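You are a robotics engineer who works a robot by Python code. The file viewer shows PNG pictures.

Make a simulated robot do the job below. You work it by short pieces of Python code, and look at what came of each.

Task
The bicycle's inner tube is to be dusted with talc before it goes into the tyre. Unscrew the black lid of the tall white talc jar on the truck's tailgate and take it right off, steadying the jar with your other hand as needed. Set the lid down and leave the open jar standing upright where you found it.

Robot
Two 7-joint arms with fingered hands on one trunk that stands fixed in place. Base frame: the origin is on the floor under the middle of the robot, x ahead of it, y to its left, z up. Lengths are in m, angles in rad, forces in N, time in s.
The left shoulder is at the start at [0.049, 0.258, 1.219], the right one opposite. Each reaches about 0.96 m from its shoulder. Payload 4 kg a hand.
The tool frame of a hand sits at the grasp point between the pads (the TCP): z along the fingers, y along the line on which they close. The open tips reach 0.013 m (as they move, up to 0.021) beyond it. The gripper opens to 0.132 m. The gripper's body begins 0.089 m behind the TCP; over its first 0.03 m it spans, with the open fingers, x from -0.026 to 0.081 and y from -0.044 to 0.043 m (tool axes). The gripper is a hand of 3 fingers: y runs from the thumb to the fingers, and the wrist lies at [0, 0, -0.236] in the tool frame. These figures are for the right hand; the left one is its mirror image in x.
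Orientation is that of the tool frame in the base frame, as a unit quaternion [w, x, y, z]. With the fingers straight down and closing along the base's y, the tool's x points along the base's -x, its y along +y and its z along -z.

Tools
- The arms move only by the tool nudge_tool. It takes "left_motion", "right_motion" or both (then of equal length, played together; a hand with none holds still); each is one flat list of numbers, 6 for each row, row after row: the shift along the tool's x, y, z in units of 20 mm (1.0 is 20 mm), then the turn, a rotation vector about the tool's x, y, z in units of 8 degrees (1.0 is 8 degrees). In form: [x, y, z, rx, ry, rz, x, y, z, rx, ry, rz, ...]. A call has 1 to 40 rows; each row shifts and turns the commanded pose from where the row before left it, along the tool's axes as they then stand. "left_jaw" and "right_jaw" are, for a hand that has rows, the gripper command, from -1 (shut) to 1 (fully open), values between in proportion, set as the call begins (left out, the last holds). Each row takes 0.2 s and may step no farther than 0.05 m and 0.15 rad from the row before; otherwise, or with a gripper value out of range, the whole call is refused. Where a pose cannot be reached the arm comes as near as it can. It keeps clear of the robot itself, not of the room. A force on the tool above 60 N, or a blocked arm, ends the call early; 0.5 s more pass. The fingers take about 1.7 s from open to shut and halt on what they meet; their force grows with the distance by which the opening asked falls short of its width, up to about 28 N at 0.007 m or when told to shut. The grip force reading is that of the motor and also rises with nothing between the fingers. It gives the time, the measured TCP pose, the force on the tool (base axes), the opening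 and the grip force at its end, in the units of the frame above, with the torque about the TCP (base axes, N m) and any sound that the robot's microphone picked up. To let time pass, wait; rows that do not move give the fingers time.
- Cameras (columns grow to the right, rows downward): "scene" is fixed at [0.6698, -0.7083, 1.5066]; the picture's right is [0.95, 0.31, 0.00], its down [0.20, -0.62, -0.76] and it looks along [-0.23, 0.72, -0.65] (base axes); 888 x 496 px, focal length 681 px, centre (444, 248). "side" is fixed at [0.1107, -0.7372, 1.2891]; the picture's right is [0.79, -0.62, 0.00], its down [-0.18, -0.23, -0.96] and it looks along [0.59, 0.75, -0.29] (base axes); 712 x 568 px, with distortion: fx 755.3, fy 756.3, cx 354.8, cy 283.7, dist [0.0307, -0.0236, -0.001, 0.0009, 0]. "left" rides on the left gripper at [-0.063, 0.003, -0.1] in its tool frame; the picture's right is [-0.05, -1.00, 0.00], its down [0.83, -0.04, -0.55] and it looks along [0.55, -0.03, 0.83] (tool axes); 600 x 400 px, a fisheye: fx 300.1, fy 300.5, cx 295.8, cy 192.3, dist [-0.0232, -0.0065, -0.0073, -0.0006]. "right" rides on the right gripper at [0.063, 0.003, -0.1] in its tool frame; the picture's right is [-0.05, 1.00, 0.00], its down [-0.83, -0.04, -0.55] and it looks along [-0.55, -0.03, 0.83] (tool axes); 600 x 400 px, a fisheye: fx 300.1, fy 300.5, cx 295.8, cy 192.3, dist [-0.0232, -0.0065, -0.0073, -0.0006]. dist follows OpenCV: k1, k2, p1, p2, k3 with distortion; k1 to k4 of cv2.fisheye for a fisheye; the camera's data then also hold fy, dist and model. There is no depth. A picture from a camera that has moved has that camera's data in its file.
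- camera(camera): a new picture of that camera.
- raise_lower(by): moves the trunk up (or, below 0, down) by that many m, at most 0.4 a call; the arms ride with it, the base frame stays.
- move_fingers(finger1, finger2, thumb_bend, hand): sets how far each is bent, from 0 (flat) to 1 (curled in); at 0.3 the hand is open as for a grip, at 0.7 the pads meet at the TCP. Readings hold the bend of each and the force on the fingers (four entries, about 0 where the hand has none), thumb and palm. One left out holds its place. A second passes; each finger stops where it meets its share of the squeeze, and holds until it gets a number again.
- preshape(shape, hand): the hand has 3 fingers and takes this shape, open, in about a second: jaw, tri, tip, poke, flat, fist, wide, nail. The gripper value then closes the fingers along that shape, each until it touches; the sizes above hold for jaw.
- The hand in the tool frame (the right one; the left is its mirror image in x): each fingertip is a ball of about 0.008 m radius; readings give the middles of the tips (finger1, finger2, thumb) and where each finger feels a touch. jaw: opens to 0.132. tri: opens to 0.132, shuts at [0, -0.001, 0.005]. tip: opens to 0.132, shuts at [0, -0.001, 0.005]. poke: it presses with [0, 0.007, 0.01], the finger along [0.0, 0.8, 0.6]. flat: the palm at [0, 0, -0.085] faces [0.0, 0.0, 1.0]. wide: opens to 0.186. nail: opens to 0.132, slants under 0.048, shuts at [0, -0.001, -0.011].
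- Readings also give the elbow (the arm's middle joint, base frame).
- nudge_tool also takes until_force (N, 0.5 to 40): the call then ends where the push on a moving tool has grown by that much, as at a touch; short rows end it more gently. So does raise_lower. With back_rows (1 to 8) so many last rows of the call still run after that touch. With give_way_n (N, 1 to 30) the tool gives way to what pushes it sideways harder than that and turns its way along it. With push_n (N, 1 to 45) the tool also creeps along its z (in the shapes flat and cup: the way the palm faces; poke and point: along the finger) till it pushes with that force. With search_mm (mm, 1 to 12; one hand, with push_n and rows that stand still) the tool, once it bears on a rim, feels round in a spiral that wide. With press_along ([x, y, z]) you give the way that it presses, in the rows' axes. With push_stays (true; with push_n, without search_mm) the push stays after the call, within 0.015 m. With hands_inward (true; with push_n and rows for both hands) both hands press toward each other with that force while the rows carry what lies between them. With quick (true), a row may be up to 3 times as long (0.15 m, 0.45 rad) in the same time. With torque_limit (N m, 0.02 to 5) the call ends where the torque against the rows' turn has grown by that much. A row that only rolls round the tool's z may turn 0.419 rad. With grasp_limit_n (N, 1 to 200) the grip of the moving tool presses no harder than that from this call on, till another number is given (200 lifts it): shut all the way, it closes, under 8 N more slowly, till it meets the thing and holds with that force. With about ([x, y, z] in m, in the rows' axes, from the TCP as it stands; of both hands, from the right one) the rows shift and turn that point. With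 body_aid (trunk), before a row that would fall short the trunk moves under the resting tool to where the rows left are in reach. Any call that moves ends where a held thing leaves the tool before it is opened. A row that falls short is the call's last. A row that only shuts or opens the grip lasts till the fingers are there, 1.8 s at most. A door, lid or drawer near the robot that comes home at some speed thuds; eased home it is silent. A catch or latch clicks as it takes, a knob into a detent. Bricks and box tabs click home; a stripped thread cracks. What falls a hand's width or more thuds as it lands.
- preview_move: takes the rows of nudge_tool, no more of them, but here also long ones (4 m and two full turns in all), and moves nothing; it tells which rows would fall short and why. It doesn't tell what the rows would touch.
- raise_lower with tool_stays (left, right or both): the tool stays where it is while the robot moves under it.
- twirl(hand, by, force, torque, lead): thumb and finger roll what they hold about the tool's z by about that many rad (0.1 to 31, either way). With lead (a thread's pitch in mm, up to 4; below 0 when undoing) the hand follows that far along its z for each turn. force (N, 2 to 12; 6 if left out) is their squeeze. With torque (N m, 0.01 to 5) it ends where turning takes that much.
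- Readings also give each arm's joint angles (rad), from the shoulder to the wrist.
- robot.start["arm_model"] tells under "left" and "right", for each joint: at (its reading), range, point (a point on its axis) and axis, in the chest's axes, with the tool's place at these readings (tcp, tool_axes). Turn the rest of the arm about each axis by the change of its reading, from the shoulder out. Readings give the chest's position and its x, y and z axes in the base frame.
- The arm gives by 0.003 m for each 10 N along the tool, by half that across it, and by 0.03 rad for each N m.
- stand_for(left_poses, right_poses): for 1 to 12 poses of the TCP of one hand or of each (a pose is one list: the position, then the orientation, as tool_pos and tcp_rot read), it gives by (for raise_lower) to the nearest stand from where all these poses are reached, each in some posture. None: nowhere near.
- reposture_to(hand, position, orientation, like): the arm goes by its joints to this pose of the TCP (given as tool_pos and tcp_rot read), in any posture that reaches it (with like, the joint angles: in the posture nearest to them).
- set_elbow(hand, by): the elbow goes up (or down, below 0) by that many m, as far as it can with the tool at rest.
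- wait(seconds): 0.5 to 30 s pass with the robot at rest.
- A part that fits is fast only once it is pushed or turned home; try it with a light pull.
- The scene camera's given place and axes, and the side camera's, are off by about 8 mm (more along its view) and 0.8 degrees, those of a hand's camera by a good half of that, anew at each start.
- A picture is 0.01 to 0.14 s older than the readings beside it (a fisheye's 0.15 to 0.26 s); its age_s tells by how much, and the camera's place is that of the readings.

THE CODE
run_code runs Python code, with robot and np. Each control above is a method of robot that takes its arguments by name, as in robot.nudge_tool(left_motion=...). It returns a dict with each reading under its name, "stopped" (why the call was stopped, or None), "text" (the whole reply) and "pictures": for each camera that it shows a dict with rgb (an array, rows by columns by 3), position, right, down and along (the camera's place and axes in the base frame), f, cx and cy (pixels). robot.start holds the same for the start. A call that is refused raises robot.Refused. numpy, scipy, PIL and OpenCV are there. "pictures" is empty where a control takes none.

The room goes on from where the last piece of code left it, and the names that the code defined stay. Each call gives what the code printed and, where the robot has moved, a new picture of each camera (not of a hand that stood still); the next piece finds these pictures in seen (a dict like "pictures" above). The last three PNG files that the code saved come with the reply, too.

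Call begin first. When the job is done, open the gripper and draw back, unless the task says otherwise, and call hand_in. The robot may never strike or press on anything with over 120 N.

Request:
begin()

```text
The code runs in /workdir/runs/start0.
t: 0.0
left_tool_pos: [0.49, 0.0021, 1.1032]
left_tcp_rot: [-0.001, 0.0, 1.0, 0.002]
left_ft_force: [0.0, 0.3, 0.5]
left_torque: [0.0, 0.0, 0.02]
left_opening: 0.1318
left_gripper_force: 0.1
left_shape: jaw
left_bend: [0.3, 0.3, 0.3]
left_finger forces: [0.0, 0.0, 0.1, 0.0, 0.0, 0.0]
left_fingertips: [[-0.0119, 0.0733, 0.0054], [0.0117, 0.0744, 0.0049], [0.0, -0.075, 0.0041]]
left_joint angles: [1.974, 0.386, -1.625, 1.525, -1.311, 1.635, -0.429]
left_elbow: [0.3635, 0.3574, 1.3073]
right_tool_pos: [0.4994, -0.4584, 1.1008]
right_tcp_rot: [-0.001, 0.0, 1.0, 0.001]
right_ft_force: [-0.4, 0.1, 0.5]
right_torque: [0.0, 0.01, -0.01]
right_opening: 0.132
right_gripper_force: 0.0
right_shape: jaw
right_bend: [0.3, 0.3, 0.3]
right_finger forces: [0.0, 0.0, 0.1, 0.1, 0.0, 0.1]
right_fingertips: [[0.0119, 0.0739, 0.0054], [-0.0117, 0.074, 0.0055], [0.0, -0.0753, 0.0041]]
right_joint angles: [-0.182, 2.136, 0.175, 1.609, -1.033, 1.398, 1.7]
right_elbow: [0.1351, -0.5418, 1.3895]
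trunk travel left (down, up): [-0.25, 0.212]
chest position: [0.0149, -0.0019, 1.2231]
chest axes: [[0.9928, 0.0004, -0.1195], [-0.0002, 1.0, 0.0016], [0.1195, -0.0016, 0.9928]]
at 0 s; pictures: scene, right, left, side
```

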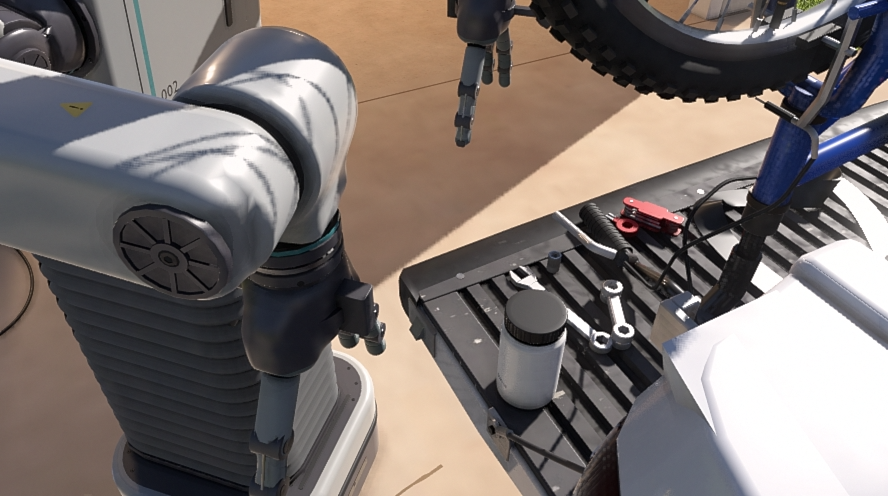

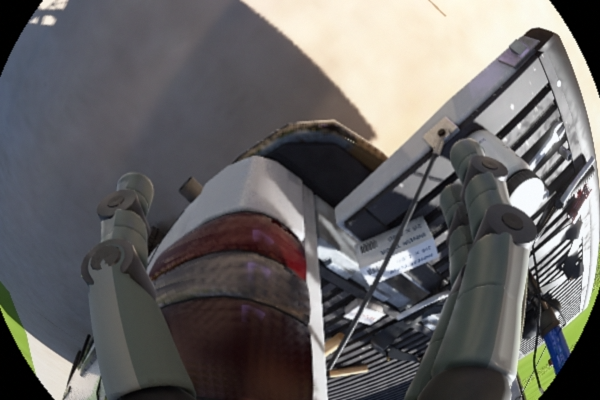

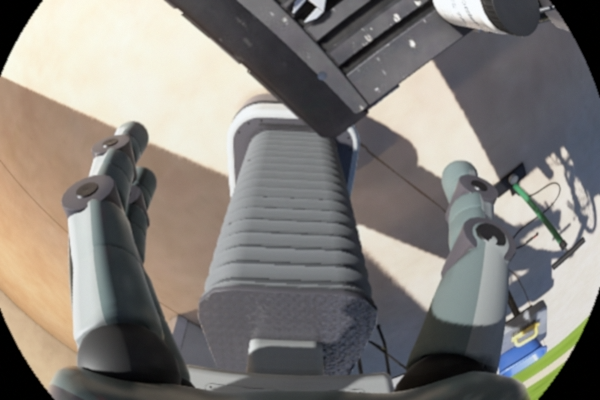

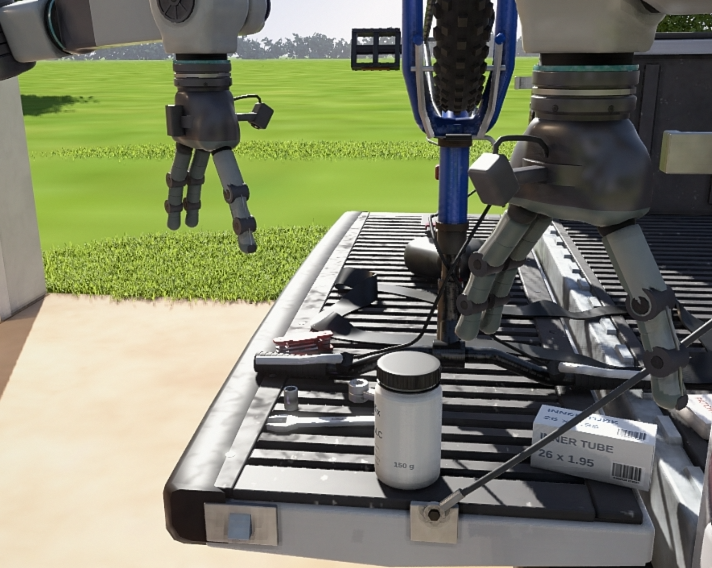

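```python
import numpy as np, cv2
from PIL import Image
from scipy.spatial.transform import Rotation as Rot
np.set_printoptions(precision=4, suppress=True, linewidth=160)
S=robot.start
print(S.keys())
for k,p in S['pictures'].items():
    print(k,{a:b for a,b in p.items() if a!='rgb'})
print(S['arm_model'])
def crop(p,box,s,name):
    im=Image.fromarray(p['rgb']).crop(box)
    im=im.resize((im.width*s,im.height*s),Image.BICUBIC); im.save(name)
crop(S['pictures']['scene'],(440,240,640,440),5,'a.png')
crop(S['pictures']['side'],(320,320,520,520),5,'b.png')
```

```text
dict_keys(['stopped', 'text', 't', 'left_tool_pos', 'left_tcp_rot', 'left_ft_force', 'left_torque', 'left_opening', 'left_gripper_force', 'left_shape', 'left_bend', 'left_finger forces', 'left_fingertips', 'left_joint angles', 'left_elbow', 'right_tool_pos', 'right_tcp_rot', 'right_ft_force', 'right_torque', 'right_opening', 'right_gripper_force', 'right_shape', 'right_bend', 'right_finger forces', 'right_fingertips', 'right_joint angles', 'right_elbow', 'trunk travel left (down, up)', 'chest position', 'chest axes', 'pictures', 'arm_model'])
scene {'position': array([ 0.6698, -0.7083,  1.5066]), 'right': array([0.9523, 0.3053, 0.    ]), 'down': array([ 0.1995, -0.6222, -0.757 ]), 'along': array([-0.2311,  0.7209, -0.6534]), 'f': 681.4, 'cx': 444.0, 'cy': 248.0, 'age_s': 0.034}
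right {'position': array([ 0.4374, -0.4549,  1.2027]), 'right': array([0.0527, 0.9986, 0.0007]), 'down': array([ 0.8311, -0.0443,  0.5543]), 'along': array([ 0.5536, -0.0286, -0.8323]), 'f': 300.1, 'cx': 295.8, 'cy': 192.3, 'fy': 300.5, 'dist': array([-0.0232, -0.0065, -0.0073, -0.0006]), 'model': 'fisheye', 'age_s': 0.187}
left {'position': array([0.5527, 0.0069, 1.2035]), 'right': array([ 0.0511, -0.9987, -0.0007]), 'down': array([-0.8301, -0.043 ,  0.556 ]), 'along': array([-0.5552, -0.0278, -0.8312]), 'f': 300.1, 'cx': 295.8, 'cy': 192.3, 'fy': 300.5, 'dist': array([-0.0232, -0.0065, -0.0073, -0.0006]), 'model': 'fisheye', 'age_s': 0.245}
side {'position': array([ 0.1107, -0.7372,  1.2891]), 'right': array([ 0.7859, -0.6183,  0.    ]), 'down': array([-0.1773, -0.2253, -0.958 ]), 'along': array([ 0.5924,  0.7529, -0.2867]), 'f': 755.3, 'cx': 354.8, 'cy': 283.7, 'fy': 756.3, 'dist': array([ 0.0307, -0.0236, -0.001 ,  0.0009,  0.    ]), 'model': 'radial', 'age_s': 0.038}
{'left': {'at': [1.97344, 0.38485, -1.62473, 1.52489, -1.31004, 1.63537, -0.42883], 'range': [[-1.15192, 2.96706], [-0.40143, 2.56563], [-2.56563, 2.56563], [0.03491, 2.51327], [-2.86234, 2.86234], [-2.00713, 2.00713], [-3.00197, 3.00197]], 'point': [[0.0354, 0.1866, 0.0002], [0.0354, 0.2601, 0.0001], [0.1221, 0.2984, 0.0374], [0.336, 0.3587, 0.1275], [0.4105, 0.2637, 0.1528], [0.4541, 0.0069, 0.1753], [0.4608, 0.0068, 0.1207]], 'axis': [[-0.0002, -1.0, 0.0016], [-0.3954, 0.0015, 0.9185], [-0.8514, -0.3759, -0.3658], [0.3762, 0.0484, -0.9253], [-0.4042, 0.9071, -0.117], [0.9025, 0.4164, 0.1102], [-0.1222, 0.0023, 0.9925]], 'slides': [False, False, False, False, False, False, False], 'tcp': [0.4829, 0.0064, -0.0593], 'tool_axes': [[-0.9925, -0.0006, -0.1222], [-0.0003, 1.0, -0.0024], [0.1222, -0.0023, -0.9925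]]}, 'right': {'at': [-0.18204, 2.13593, 0.17418, 1.60937, -1.03306, 1.39836, 1.69943], 'range': [[-1.15192, 2.96706], [-0.40143, 2.56563], [-2.56563, 2.56563], [0.03491, 2.51327], [-2.86234, 2.86234], [-2.00713, 2.00713], [-3.00197, 3.00197]], 'point': [[0.0353, -0.1827, 0.0008], [0.0353, -0.2562, 0.0009], [0.0449, -0.3422, 0.0548], [0.0988, -0.5398, 0.1794], [0.2211, -0.5514, 0.19], [0.4638, -0.4551, 0.1759], [0.4705, -0.4552, 0.1213]], 'axis': [[-0.0002, -1.0, 0.0016], [-0.9842, 0.0005, 0.1773], [0.0948, -0.8437, 0.5284], [-0.0231, 0.5288, 0.8484], [0.9908, 0.1251, -0.051], [-0.1261, 0.9919, -0.0179], [0.1224, -0.0023, -0.9925]], 'slides': [False, False, False, False, False, False, False], 'tcp': [0.4927, -0.4557, -0.0587], 'tool_axes': [[-0.9925, 0.001, -0.1224], [0.0012, 1.0, -0.0022], [0.1224, -0.0023, -0.9925]]}}
at 0 s; pictures: a.png, b.png
```

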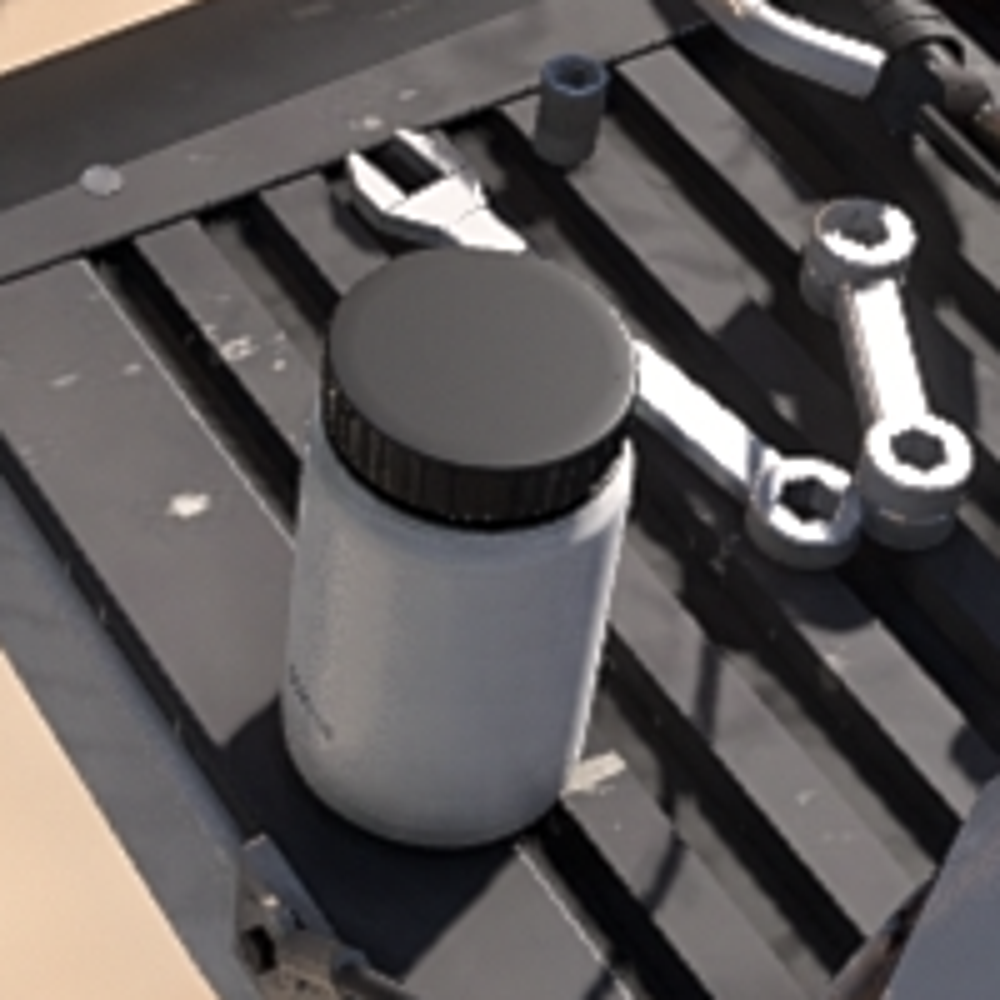

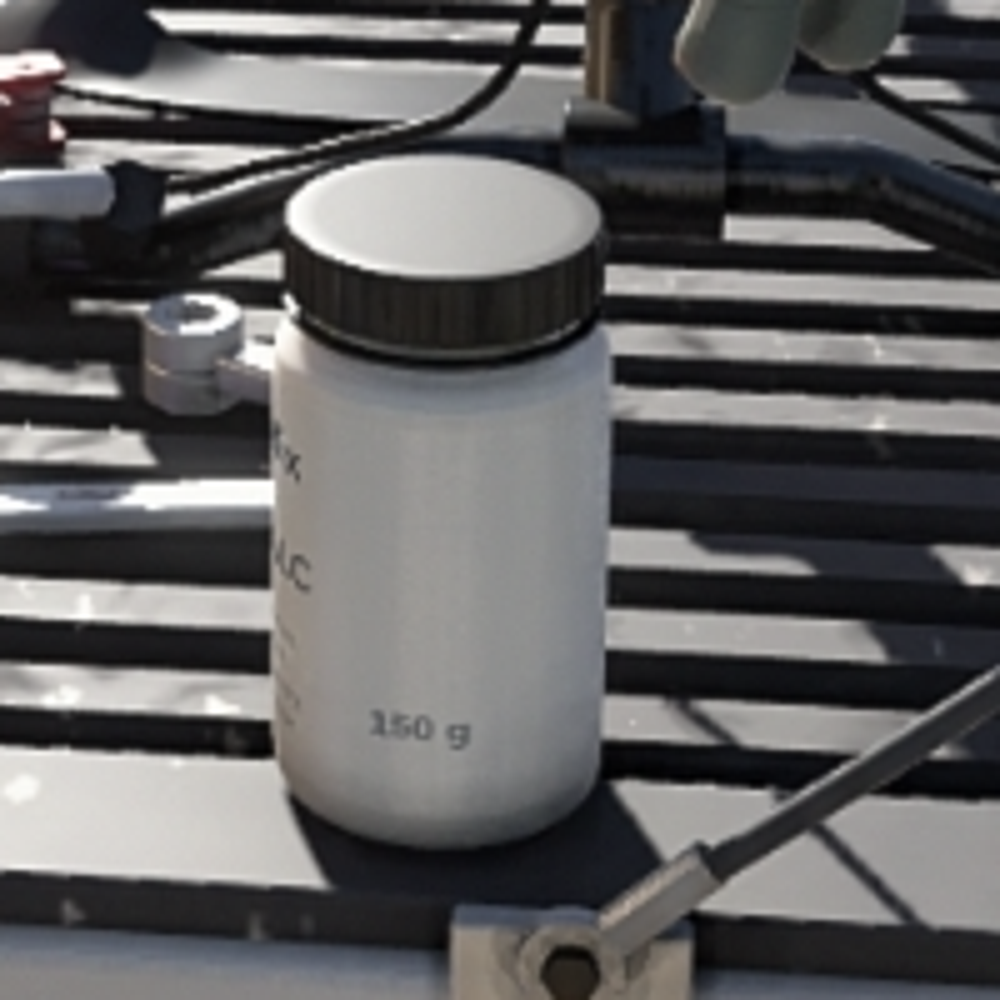

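```python
def ray(p,u,v):
    K=np.array([[p['f'],0,p['cx']],[0,p.get('fy',p['f']),p['cy']],[0,0,1]])
    pt=np.array([[[u,v]]],float)
    m=p.get('model')
    if m=='fisheye':
        x=(u-p['cx'])/p['f']; y=(v-p['cy'])/p['fy']; rd=np.hypot(x,y); th=rd; k=p['dist']
        for i in range(50):
            th=rd/(1+k[0]*th**2+k[1]*th**4+k[2]*th**6+k[3]*th**8)
        d=np.array([np.sin(th)*x/rd,np.sin(th)*y/rd,np.cos(th)])
    elif m=='radial':
        x,y=cv2.undistortPoints(pt,K,p['dist'])[0,0]; d=np.array([x,y,1])
    else:
        d=np.array([(u-p['cx'])/p['f'],(v-p['cy'])/p['f'],1])
    d=d[0]*p['right']+d[1]*p['down']+d[2]*p['along']
    return p['position'],d/np.linalg.norm(d)
def proj(p,X):
    X=np.atleast_2d(X)-p['position']
    c=np.stack([X@p['right'],X@p['down'],X@p['along']],1)
    m=p.get('model')
    if m=='fisheye':
        r=np.hypot(c[:,0],c[:,1]); th=np.arctan2(r,c[:,2]); k=p['dist']
        td=th*(1+k[0]*th**2+k[1]*th**4+k[2]*th**6+k[3]*th**8)
        return np.stack([p['cx']+p['f']*td*c[:,0]/r,p['cy']+p['fy']*td*c[:,1]/r],1)
    K=np.array([[p['f'],0,p['cx']],[0,p.get('fy',p['f']),p['cy']],[0,0,1]])
    return cv2.projectPoints(c,np.zeros(3),np.zeros(3),K,p.get('dist',np.zeros(5)))[0][:,0]
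def tri(*obs):
    A=np.zeros((3,3));b=np.zeros(3);rs=[]
    for p,u,v in obs:
        o,d=ray(p,u,v);M=np.eye(3)-np.outer(d,d);A+=M;b+=M@o;rs.append((o,M))
    X=np.linalg.solve(A,b)
    return X,[round(float(np.linalg.norm(M@(X-o))),4) for o,M in rs]
def onz(p,u,v,z):
    o,d=ray(p,u,v);return o+d*(z-o[2])/d[2]
P=S['pictures'];sc=P['scene'];sd=P['side']
top,e=tri((sc,440+482/5,240+358/5),(sd,320+445/5,320+215/5));print('lidtop',top,e)
for p,w in((sc,310/5),(sd,320/5)):
    print('lid dia',w/p['f']*((top-p['position'])@p['along']))
print('socket top',tri((sc,554.5,255),(sd,291,389)))
print('bolt',tri((sc,492,429),(sd,433,514)))
print('left thumb',tri((sc,463,140),(sd,247,246)), S['left_tool_pos'])
print('right thumb', proj(sd,np.array(S['right_tool_pos'])+[0,-0.075,-0.004]))
print('left thumb', proj(sd,np.array(S['left_tool_pos'])+[0,-0.075,-0.004]), proj(sc,np.array(S['left_tool_pos'])+[0,-0.075,-0.004]))
for n in ('left','right'): print(n,proj(P[n],top))
for z in np.arange(0.76,0.92,0.02):
    print(round(z,2),proj(sc,[top[0],top[1],z]),proj(sd,[top[0],top[1],z]))
```

```text
lidtop [ 0.609  -0.1968  0.9824] [0.0012, 0.0012]
lid dia 0.06599411826848549
lid dia 0.06693795518045334
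socket top (array([0.599 , 0.0162, 0.8799]), [0.0002, 0.0002])
bolt (array([ 0.5841, -0.2631,  0.8476]), [0.0001, 0.0001])
left thumb (array([ 0.4898, -0.0784,  1.1027]), [0.0017, 0.0017]) [0.49, 0.0021, 1.1032]
right thumb [[665.5051 403.795 ]]
left thumb [[245.5821 249.705 ]] [[464.255  138.7223]]
left [[528.9784  10.3546]]
right [[524.7894 200.0908]]
0.76 [[520.8948 431.7744]] [[405.8961 547.2821]]
0.78 [[522.0666 422.5447]] [[406.2164 531.8632]]
0.8 [[523.2747 413.0293]] [[406.5421 516.2461]]
0.82 [[524.5207 403.2148]] [[406.8734 500.4268]]
0.84 [[525.8066 393.0868]] [[407.2106 484.4007]]
0.86 [[527.1341 382.6302]] [[407.5538 468.1634]]
0.88 [[528.5055 371.8285]] [[407.9034 451.7099]]
0.9 [[529.9229 360.6645]] [[408.2596 435.0351]]
0.92 [[531.3886 349.1196]] [[408.6227 418.1334]]
at 0 s; pictures: none, as the robot has not moved
```

```python
from PIL import ImageDraw
def circ(c,r,z): 
    a=np.linspace(0,2*np.pi,60);return np.stack([c[0]+r*np.cos(a),c[1]+r*np.sin(a),z+0*a],1)
def overlay(p,box,s,curves,name):
    im=Image.fromarray(p['rgb']).crop(box); im=im.resize((im.width*s,im.height*s),Image.BICUBIC)
    d=ImageDraw.Draw(im)
    for c in curves:
        uv=(proj(p,c)-box[:2])*s
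        d.line([tuple(x) for x in uv],fill=(255,0,0),width=1)
    im.save(name)
cv=[circ(top,.033,.982),circ(top,.033,.964),circ(top,.036,.953),circ(top,.036,.865),circ(top,.032,.857)]
overlay(sc,(440,240,640,440),5,cv,'a.png');overlay(sd,(320,320,520,520),5,cv,'b.png')
Z=.857
for n,(u,v) in dict(cornerL=(215,490),cornerR=(640,500),cable_low=(445,503),far=(365,215),boxBL=(532,466),boxBR=(640,492),wrenchL=(270,430),wrenchR=(375,430),bar_end=(258,378),stem=(450,365),barR=(640,395)).items():
    print('side',n,onz(sd,u,v,Z))
for n,(u,v) in dict(corner=(405,275),edge1=(420,300),edge2=(520,470),wr1=(520,280),wr2=(600,345),dog1=(612,295),dog2=(623,340),tool=(650,220),grip=(590,215),stem=(700,320)).items():
    print('scene',n,onz(sc,u,v,Z))
```

```text
side cornerL [ 0.4255 -0.1013  0.857 ]
side cornerR [ 0.7572 -0.3843  0.857 ]
side cable_low [ 0.597  -0.2666  0.857 ]
side far [1.4501 0.9179 0.857 ]
side boxBL [ 0.7237 -0.274   0.857 ]
side boxBR [ 0.7705 -0.376   0.857 ]
side wrenchL [ 0.541  -0.0241  0.857 ]
side wrenchR [ 0.641  -0.1028  0.857 ]
side bar_end [0.6103 0.1183 0.857 ]
side stem [ 0.8563 -0.0154  0.857 ]
side barR [ 0.9823 -0.244   0.857 ]
scene corner [ 0.4058 -0.0631  0.857 ]
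scene edge1 [ 0.442 -0.103  0.857]
scene edge2 [ 0.6266 -0.3097  0.857 ]
scene wr1 [ 0.5609 -0.024   0.857 ]
scene wr2 [ 0.6829 -0.109   0.857 ]
scene dog1 [ 0.6859 -0.0148  0.857 ]
scene dog2 [ 0.7093 -0.0918  0.857 ]
scene tool [0.7205 0.1673 0.857 ]
scene grip [0.6311 0.1517 0.857 ]
scene stem [ 0.8007 -0.0264  0.857 ]
at 0 s; pictures: a.png, b.png
```

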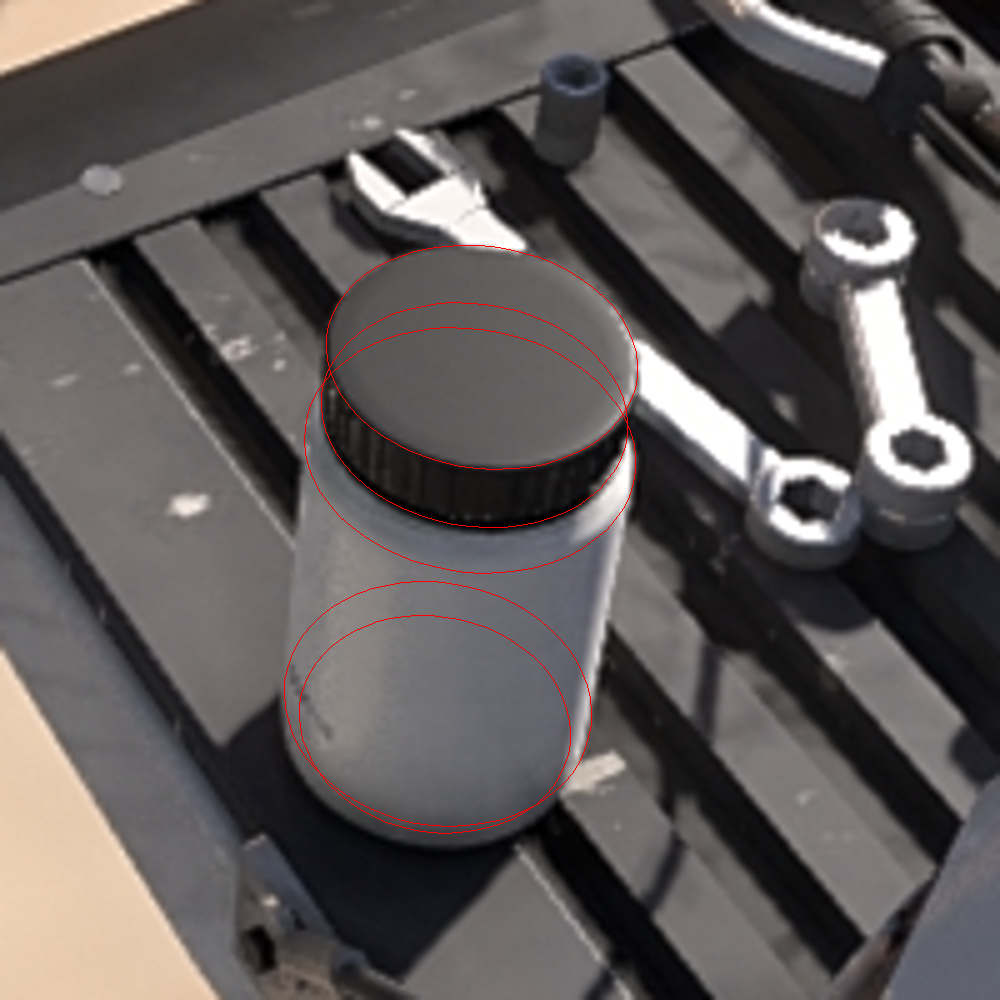

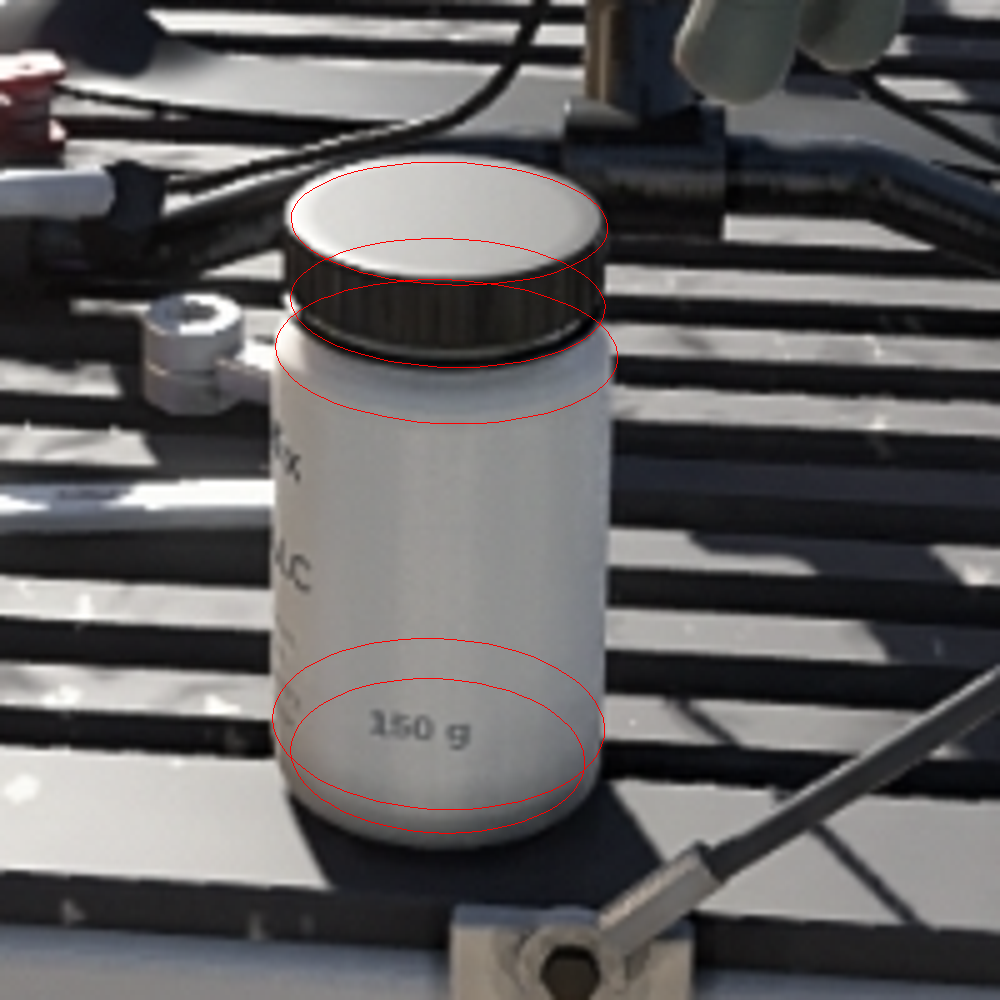

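```python
crop(sc,(0,0,888,496),2,'a.png');crop(sd,(0,0,712,568),2,'b.png');crop(P['right'],(0,0,600,400),3,'c.png')
```

```text
at 0 s; pictures: a.png, b.png, c.png
```

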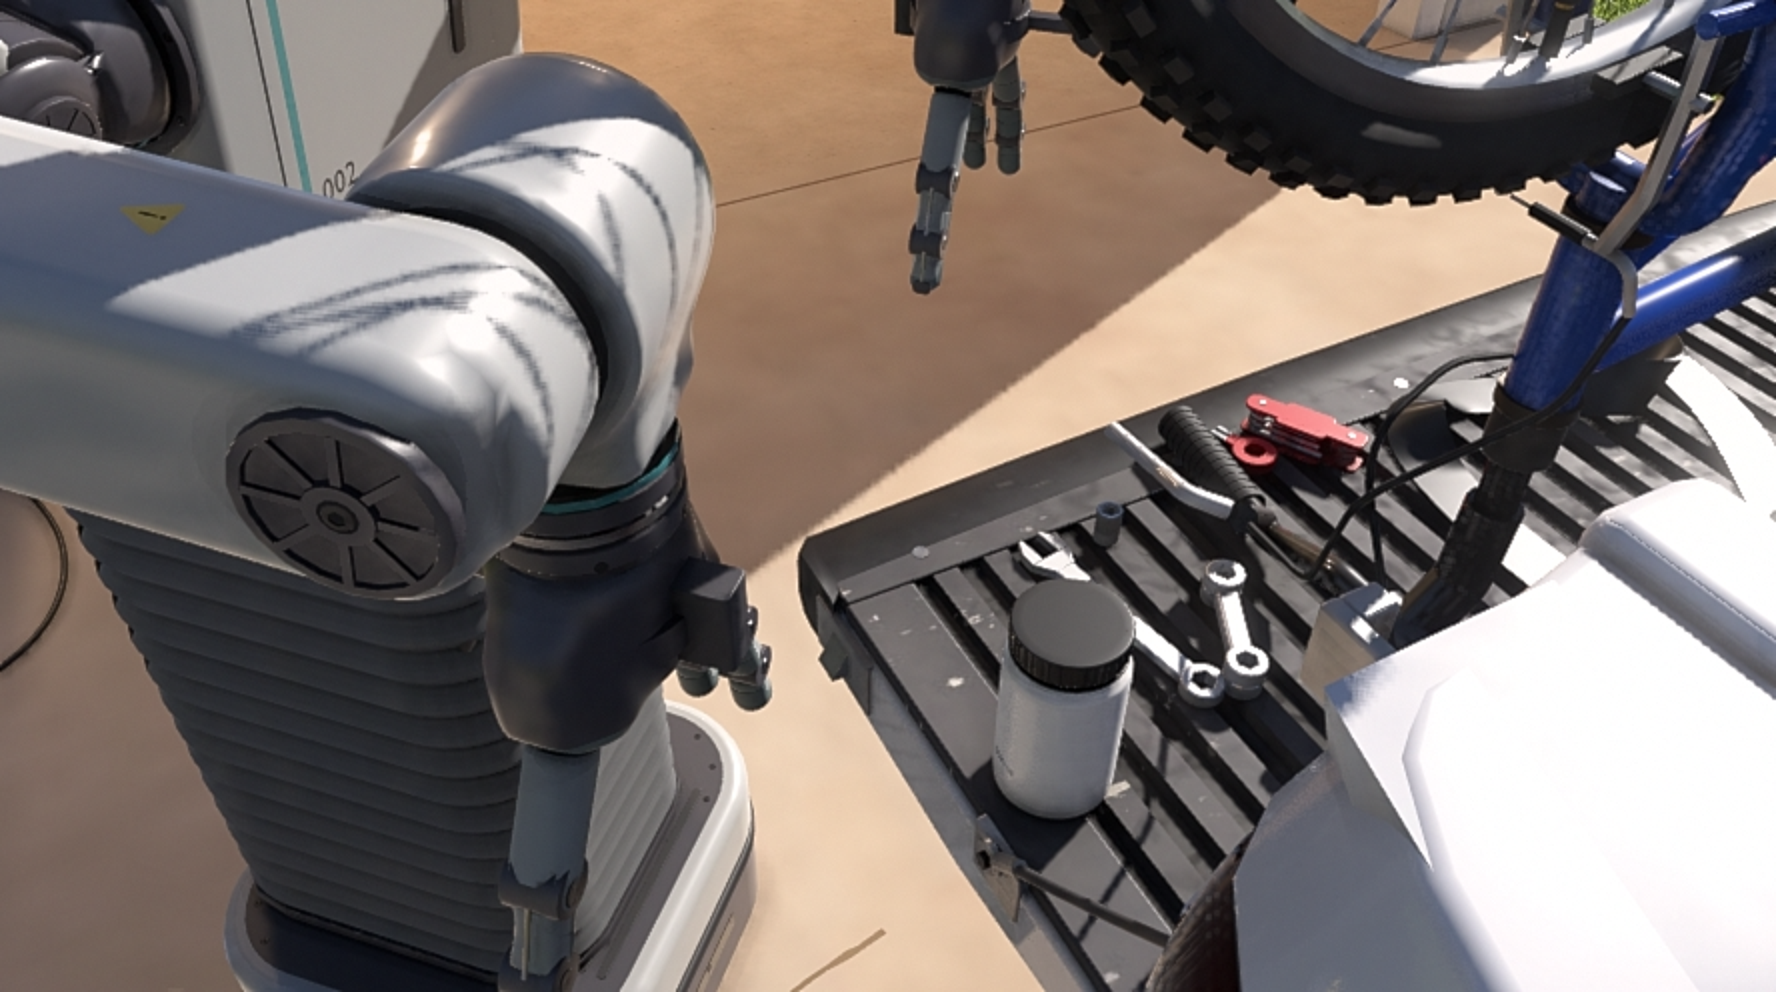

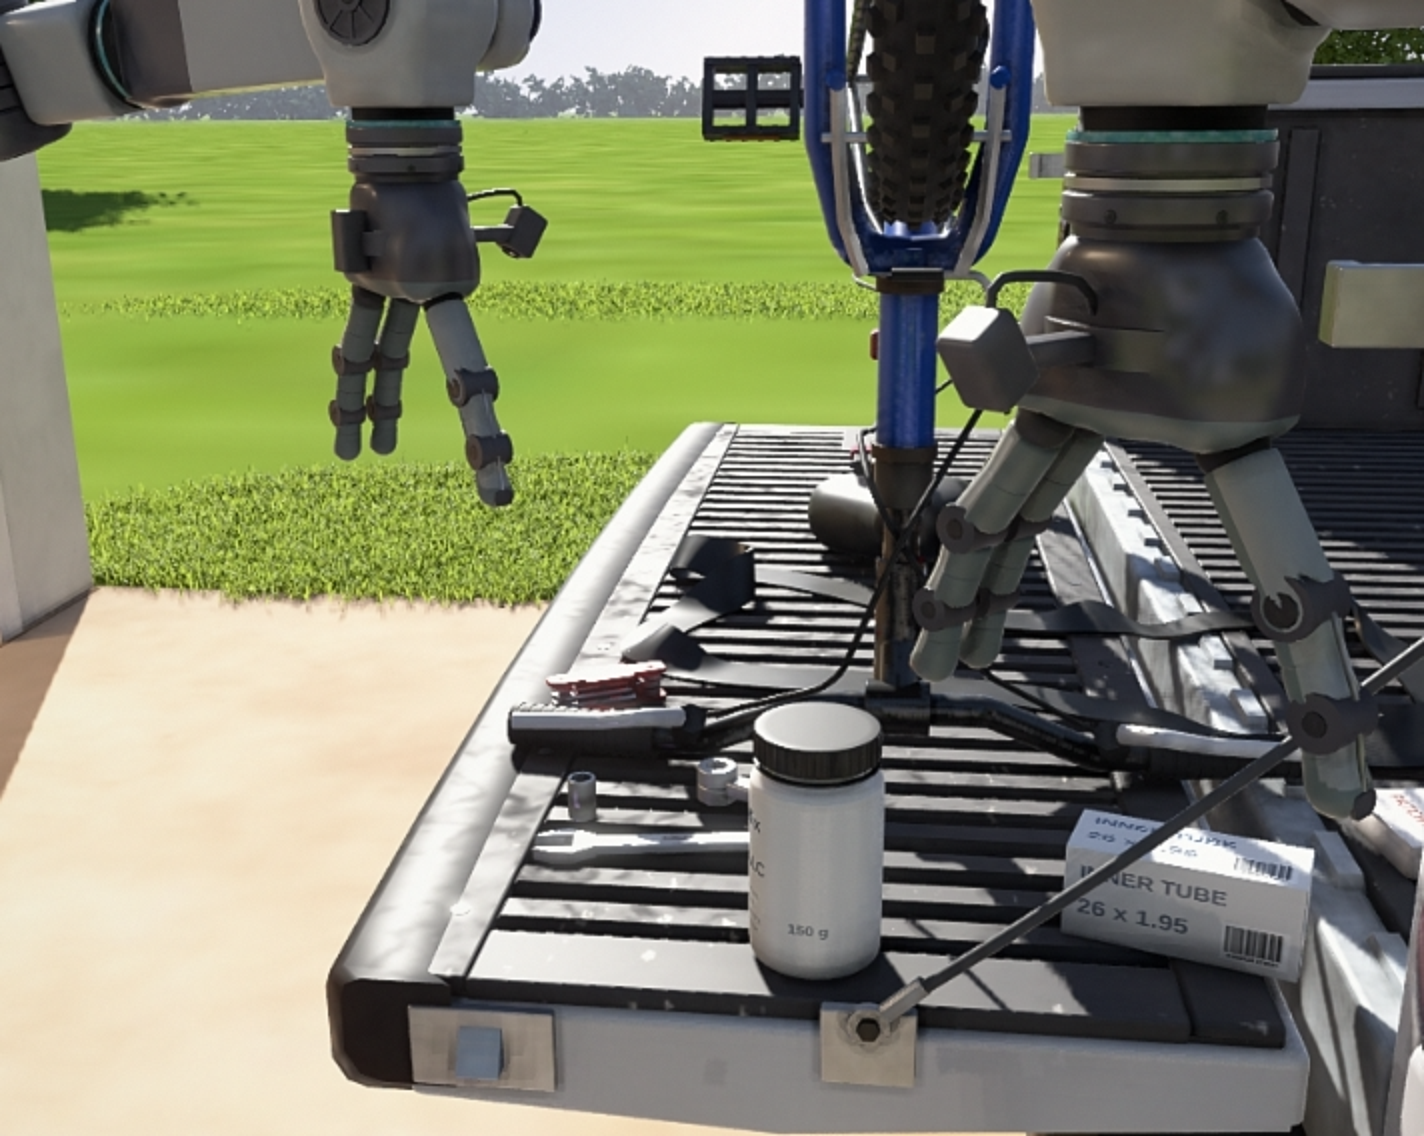

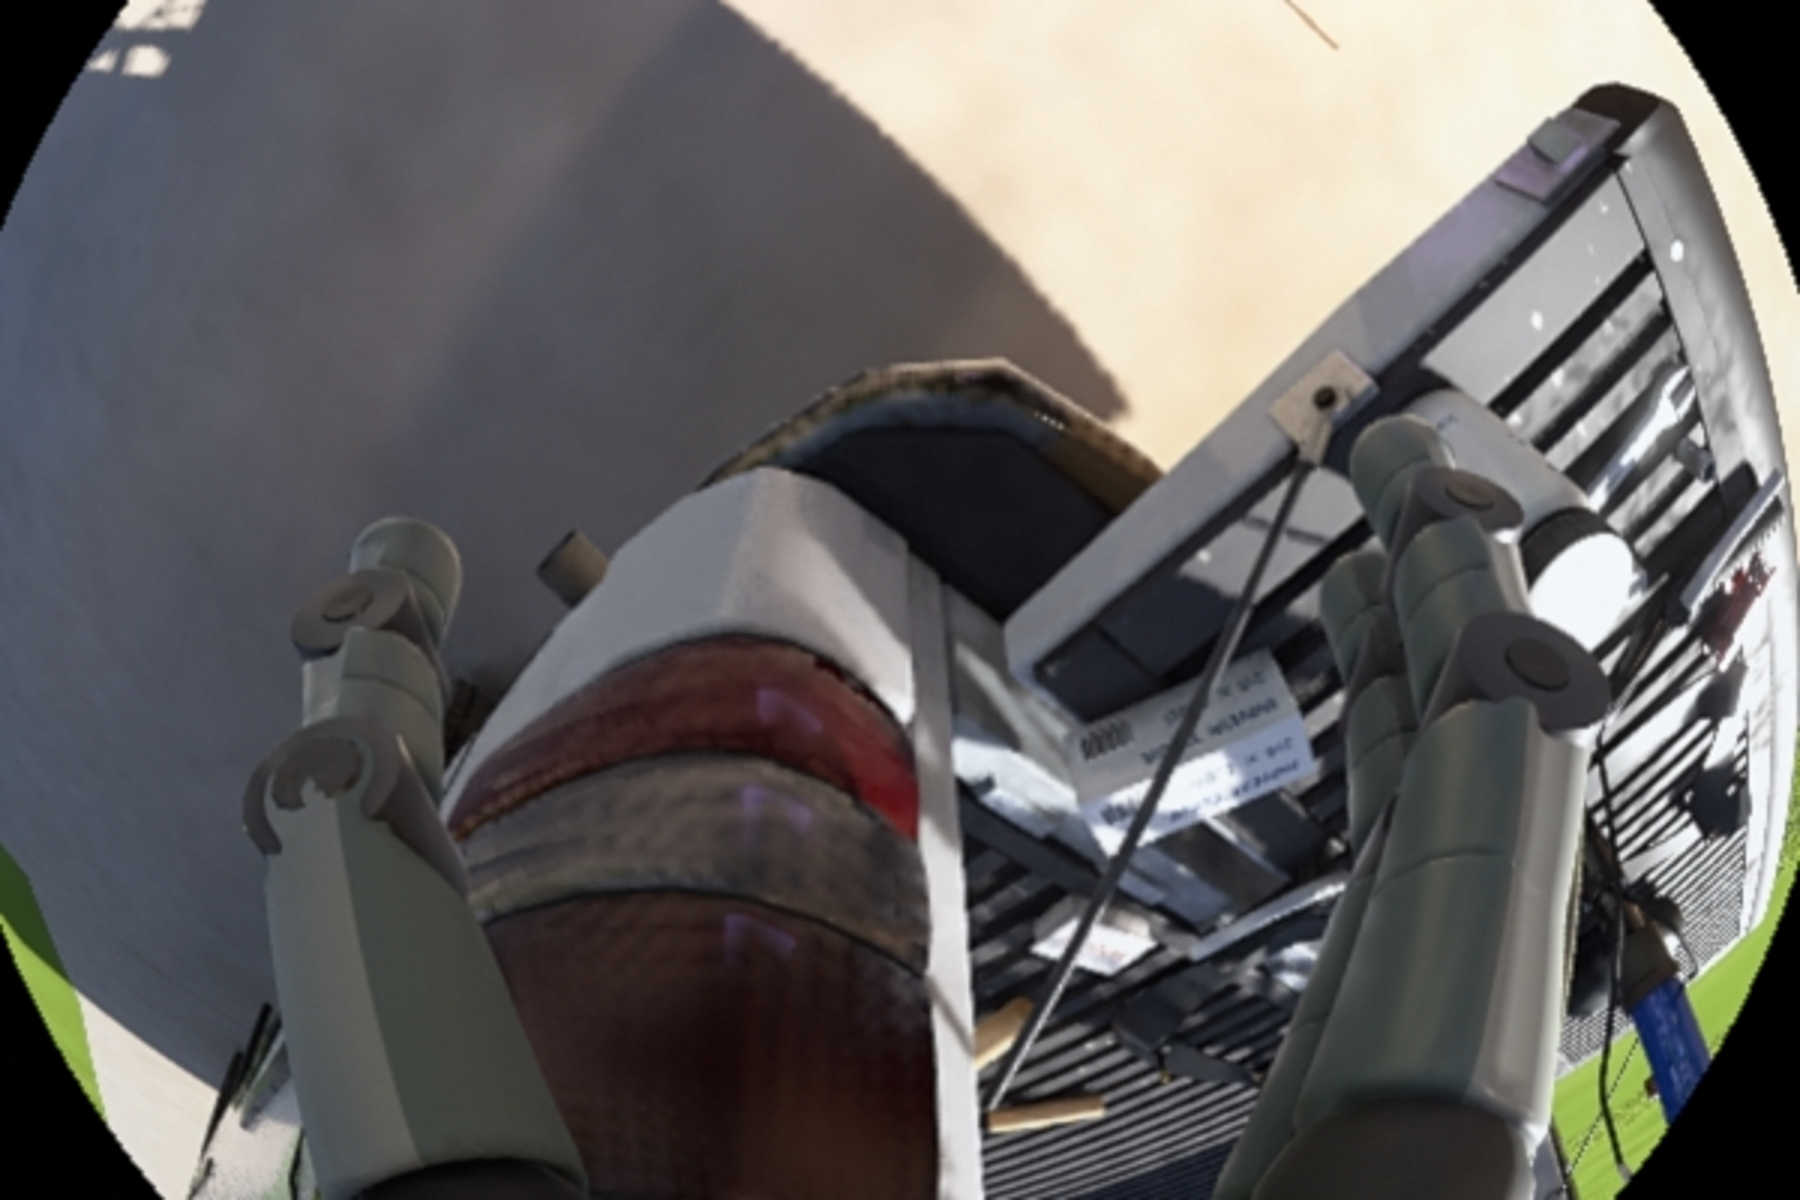

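```python
o1,d1=ray(sd,463,50);o2,d2=ray(sd,450,300)
print(d1,d2)
# bike plane
print('head tube top',tri((sc,797,95),(sd,455,138)))
print('head tube bottom',tri((sc,767,200),(sd,453,224)))
def onplane(p,u,v,X0,n):
    o,d=ray(p,u,v);return o+d*((X0-o)@n)/(d@n)
n=np.array([d1[1],-d1[0],0]);n/=np.linalg.norm(n);print(n)
pts=[]
for uv in [(530,3),(545,28),(575,55),(610,77),(650,94),(700,102),(750,97),(780,90)]:
    X=onplane(sc,*uv,o1,n);pts.append(X);print(uv,X,proj(sd,X))
print('inner rim')
for uv in [(640,0),(670,25),(715,42),(770,38),(820,20)]:
    print(uv,onplane(sc,*uv,o1,n))
print('jar offset',(top-o1)@n)
rp=P['right']
print('cable',tri((rp,360,312),(sd,640,378)))
print('bolt',tri((rp,442,132),(sd,433,514),(sc,492,429)))
print('bed top corner', [onz(sc,663,343,z) for z in (1.2,1.3,1.35,1.4)])
```

```text
[0.7188 0.6952 0.0076] [ 0.682   0.6648 -0.3049]
head tube top (array([ 0.8111, -0.0506,  1.1923]), [0.0021, 0.0021])
head tube bottom (array([ 0.8174, -0.0512,  1.0764]), [0.003, 0.003])
[ 0.6952 -0.7188  0.    ]
(530, 3) [ 0.5892 -0.2744  1.3384] [[465.4494  -7.3027]]
(545, 28) [ 0.599  -0.2649  1.3191] [[464.3492  18.7897]]
(575, 55) [ 0.6192 -0.2454  1.294 ] [[463.0159  50.5483]]
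(610, 77) [ 0.6446 -0.2208  1.2692] [[461.8384  78.7436]]
(650, 94) [ 0.6762 -0.1903  1.2447] [[460.8325 102.9617]]
(700, 102) [ 0.7182 -0.1497  1.2234] [[460.1253 120.0669]]
(750, 97) [ 0.7617 -0.1076  1.2137] [[459.9428 124.493 ]]
(780, 90) [ 0.7884 -0.0818  1.2118] [[459.9871 123.417 ]]
inner rim
(640, 0) [ 0.6555 -0.2103  1.3248]
(670, 25) [ 0.6797 -0.1869  1.3004]
(715, 42) [ 0.7171 -0.1508  1.2769]
(770, 38) [ 0.7624 -0.1069  1.268 ]
(820, 20) [ 0.8026 -0.068   1.2732]
jar offset -0.04201580594425292
cable (array([ 0.7221, -0.3947,  1.0107]), [0.0081, 0.0081])
bolt (array([ 0.5844, -0.262 ,  0.8474]), [0.0014, 0.0006, 0.0009])
bed top corner [array([ 0.7113, -0.4125,  1.2   ]), array([ 0.6978, -0.509 ,  1.3   ]), array([ 0.691 , -0.5572,  1.35  ]), array([ 0.6842, -0.6054,  1.4   ])]
at 0 s; pictures: none, as the robot has not moved
```

```python
J0=np.array([0.6085,-0.197]); ZT=0.851
st=dict(S)
def Rq(q): return Rot.from_quat([q[1],q[2],q[3],q[0]])
def qR(R): q=R.as_quat(); return [float(q[3]),float(q[0]),float(q[1]),float(q[2])]
def pose(h): return np.array(st[h+'_tool_pos']),Rq(st[h+'_tcp_rot'])
def rows_between(p0,R0,p1,R1,step=0.02,ang=0.1,n=None):
    rv=(R0.inv()*R1).as_rotvec()
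    if n is None: n=max(1,int(np.ceil(max(np.linalg.norm(p1-p0)/step,np.linalg.norm(rv)/ang))))
    out=[];R=R0
    for i in range(n):
        out+=list(R.inv().apply((p1-p0)/n)/0.02)+list(rv/n/np.radians(8))
        R=R*Rot.from_rotvec(rv/n)
    return [float(x) for x in out]
def show(r,hands=('left','right')):
    st.update(r)
    print('t',r.get('t'),'stopped',r.get('stopped'))
    for h in hands:
        if h+'_tool_pos' in r:
            R=Rq(r[h+'_tcp_rot']).as_matrix()
            print(h,'pos',r[h+'_tool_pos'],'z',R[:,2].round(3),'y',R[:,1].round(3),'F',r[h+'_ft_force'],'T',r[h+'_torque'],'open',r[h+'_opening'],'grip',r[h+'_gripper_force'])
            print('    ff',r[h+'_finger forces'],'q',r[h+'_joint angles'],'elbow',r[h+'_elbow'])
    return r
def go(h,p1,R1=None,step=0.02,ang=0.1,jaw=None,**kw):
    p0,R0=pose(h)
    if R1 is None:R1=R0
    a={h+'_motion':rows_between(p0,R0,np.array(p1,float),R1,step,ang)}
    if jaw is not None:a[h+'_jaw']=jaw
    return show(robot.nudge_tool(**a,**kw),(h,))
def prev(h,wps):
    p0,R0=pose(h);rows=[]
    for p1,R1 in wps:
        p1=np.array(p1,float);rows+=rows_between(p0,R0,p1,R1,0.06,0.3);p0,R0=p1,R1
    print(robot.preview_move(**{h+'_motion':rows})['text'])
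def Rside(yaw,pitch):
    yaw,pitch=np.radians([yaw,pitch])
    z=np.array([np.cos(yaw)*np.cos(pitch),np.sin(yaw)*np.cos(pitch),-np.sin(pitch)])
    y=np.array([-np.sin(yaw),np.cos(yaw),0]);return Rot.from_matrix(np.stack([np.cross(y,z),y,z],1))
def Rdown(yaw): return Rside(yaw,90)
RL=Rside(-15,5);aL=RL.as_matrix()[:,2]
G=np.array([*J0,0.903])
pre=G-0.10*aL+[0,0,0.02]
print(pre)
prev('left',[([0.50,-0.12,1.05],Rside(-15,30)),(pre,RL),(G,RL),(G+[-0.05,0.05,0],RL)])
print(robot.stand_for(left_poses=[[*G,*qR(RL)],[*pre,*qR(RL)]],right_poses=[[0.56,-0.148,0.975,*qR(Rdown(0))]]))
print('block',tri((sc,356,300),(sd,690,152)),S['right_tool_pos'])
```

```text
[ 0.5123 -0.1712  0.9317]
left hand would fall short: row 8, 9, 10, 11 (row 8: the arm would meet the robot's body; short by 0.041 m and 0.0 rad; another posture of the arm reaches the last pose; with body_aid the robot looks for a place from which the rows are in reach)
left fingertips at the last pose, as now bent (base frame): [[0.583, -0.076, 0.916], [0.581, -0.075, 0.892], [0.542, -0.219, 0.905]]
{'stopped': None, 'text': 'by: -0.2', 'by': -0.2, 'pictures': {}}
block (array([ 0.5521, -0.4902,  1.2428]), [0.0132, 0.0132]) [0.4994, -0.4584, 1.1008]
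at 0 s; pictures: scene, side
```

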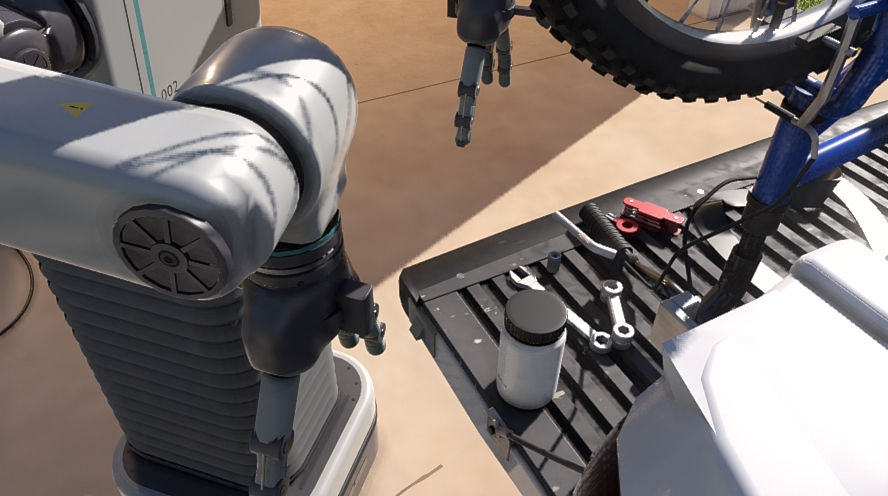

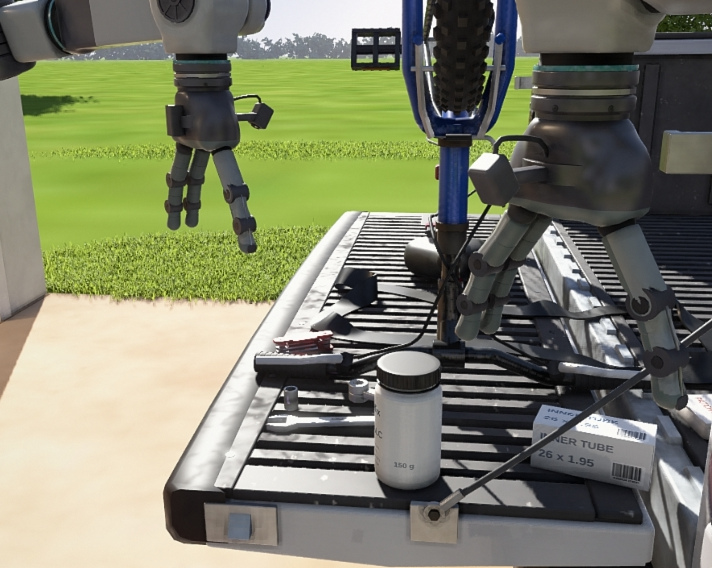

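```python
for yaw,pitch in [(-15,5),(-25,5),(-35,5),(-45,5),(-25,12),(-35,12),(-45,12)]:
    R=Rside(yaw,pitch);a=R.as_matrix()[:,2];pre=G-0.08*a+[0,0,0.02]
    print('---',yaw,pitch)
    prev('left',[([0.52,-0.12,1.05],Rside(yaw,30)),(pre,R),(G,R),(G+[-0.05,0.05,0],R)])
    print(robot.stand_for(left_poses=[[*G,*qR(R)],[*pre,*qR(R)],[*(G+[-0.05,0.05,0]),*qR(R)]])['text'])
for yaw in (-90,0,90,180):
    print(yaw,robot.stand_for(right_poses=[[0.56,-0.148,0.975,*qR(Rdown(yaw))]])['text'])
prev('right',[([0.42,-0.35,1.05],Rdown(0)),([0.5,-0.19,1.02],Rdown(0)),([0.56,-0.148,0.975],Rdown(0))])
```

```text
--- -15 5
left hand would fall short: row 8, 9, 10, 11 (row 8: the arm would meet the robot's body; short by 0.041 m and 0.0 rad; another posture of the arm reaches the last pose; with body_aid the robot looks for a place from which the rows are in reach)
left fingertips at the last pose, as now bent (base frame): [[0.583, -0.076, 0.916], [0.581, -0.076, 0.892], [0.542, -0.219, 0.905]]
by: -0.2
--- -25 5
left hand would fall short: row 7, 8, 9, 10, 11 (row 7: the arm would meet the robot's body; short by 0.023 m and 0.07 rad; another posture of the arm reaches the last pose; with body_aid the robot looks for a place from which the rows are in reach)
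left fingertips at the last pose, as now bent (base frame): [[0.594, -0.081, 0.916], [0.592, -0.081, 0.893], [0.53, -0.216, 0.905]]
by: -0.1
--- -35 5
left hand would fall short: row 7, 8, 9, 10, 11, 12 (row 7: joint 5 at its end (1 is at the shoulder); short by 0.038 m and 0.14 rad; another posture of the arm reaches the last pose; with body_aid the robot looks for a place from which the rows are in reach)
left fingertips at the last pose, as now bent (base frame): [[0.605, -0.089, 0.917], [0.603, -0.088, 0.893], [0.518, -0.21, 0.905]]
by: -0.2
--- -45 5
every row is in reach
left fingertips at the last pose, as now bent (base frame): [[0.614, -0.098, 0.916], [0.613, -0.096, 0.893], [0.507, -0.202, 0.905]]
by: 0.0
--- -25 12
left hand would fall short: row 9, 10, 11 (row 9: the arm would meet the robot's body; short by 0.046 m and 0.0 rad; another posture of the arm reaches the last pose; with body_aid the robot looks for a place from which the rows are in reach)
left fingertips at the last pose, as now bent (base frame): [[0.596, -0.082, 0.916], [0.591, -0.08, 0.892], [0.53, -0.216, 0.905]]
by: 0.0
--- -35 12
left hand would fall short: row 7, 8, 9, 10, 11 (row 7: the arm would meet the robot's body; short by 0.055 m and 0.14 rad; another posture of the arm reaches the last pose; with body_aid the robot looks for a place from which the rows are in reach)
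left fingertips at the last pose, as now bent (base frame): [[0.606, -0.09, 0.916], [0.602, -0.087, 0.892], [0.518, -0.21, 0.905]]
by: -0.2
--- -45 12
every row is in reach
left fingertips at the last pose, as now bent (base frame): [[0.615, -0.099, 0.916], [0.612, -0.095, 0.892], [0.507, -0.202, 0.904]]
by: 0.0
-90 by: 0.0
0 by: 0.0
90 by: 0.0
180 by: 0.0
every row is in reach
right fingertips at the last pose, as now bent (base frame): [[0.548, -0.074, 0.971], [0.572, -0.074, 0.971], [0.56, -0.223, 0.973]]
at 0 s; pictures: scene, side
```

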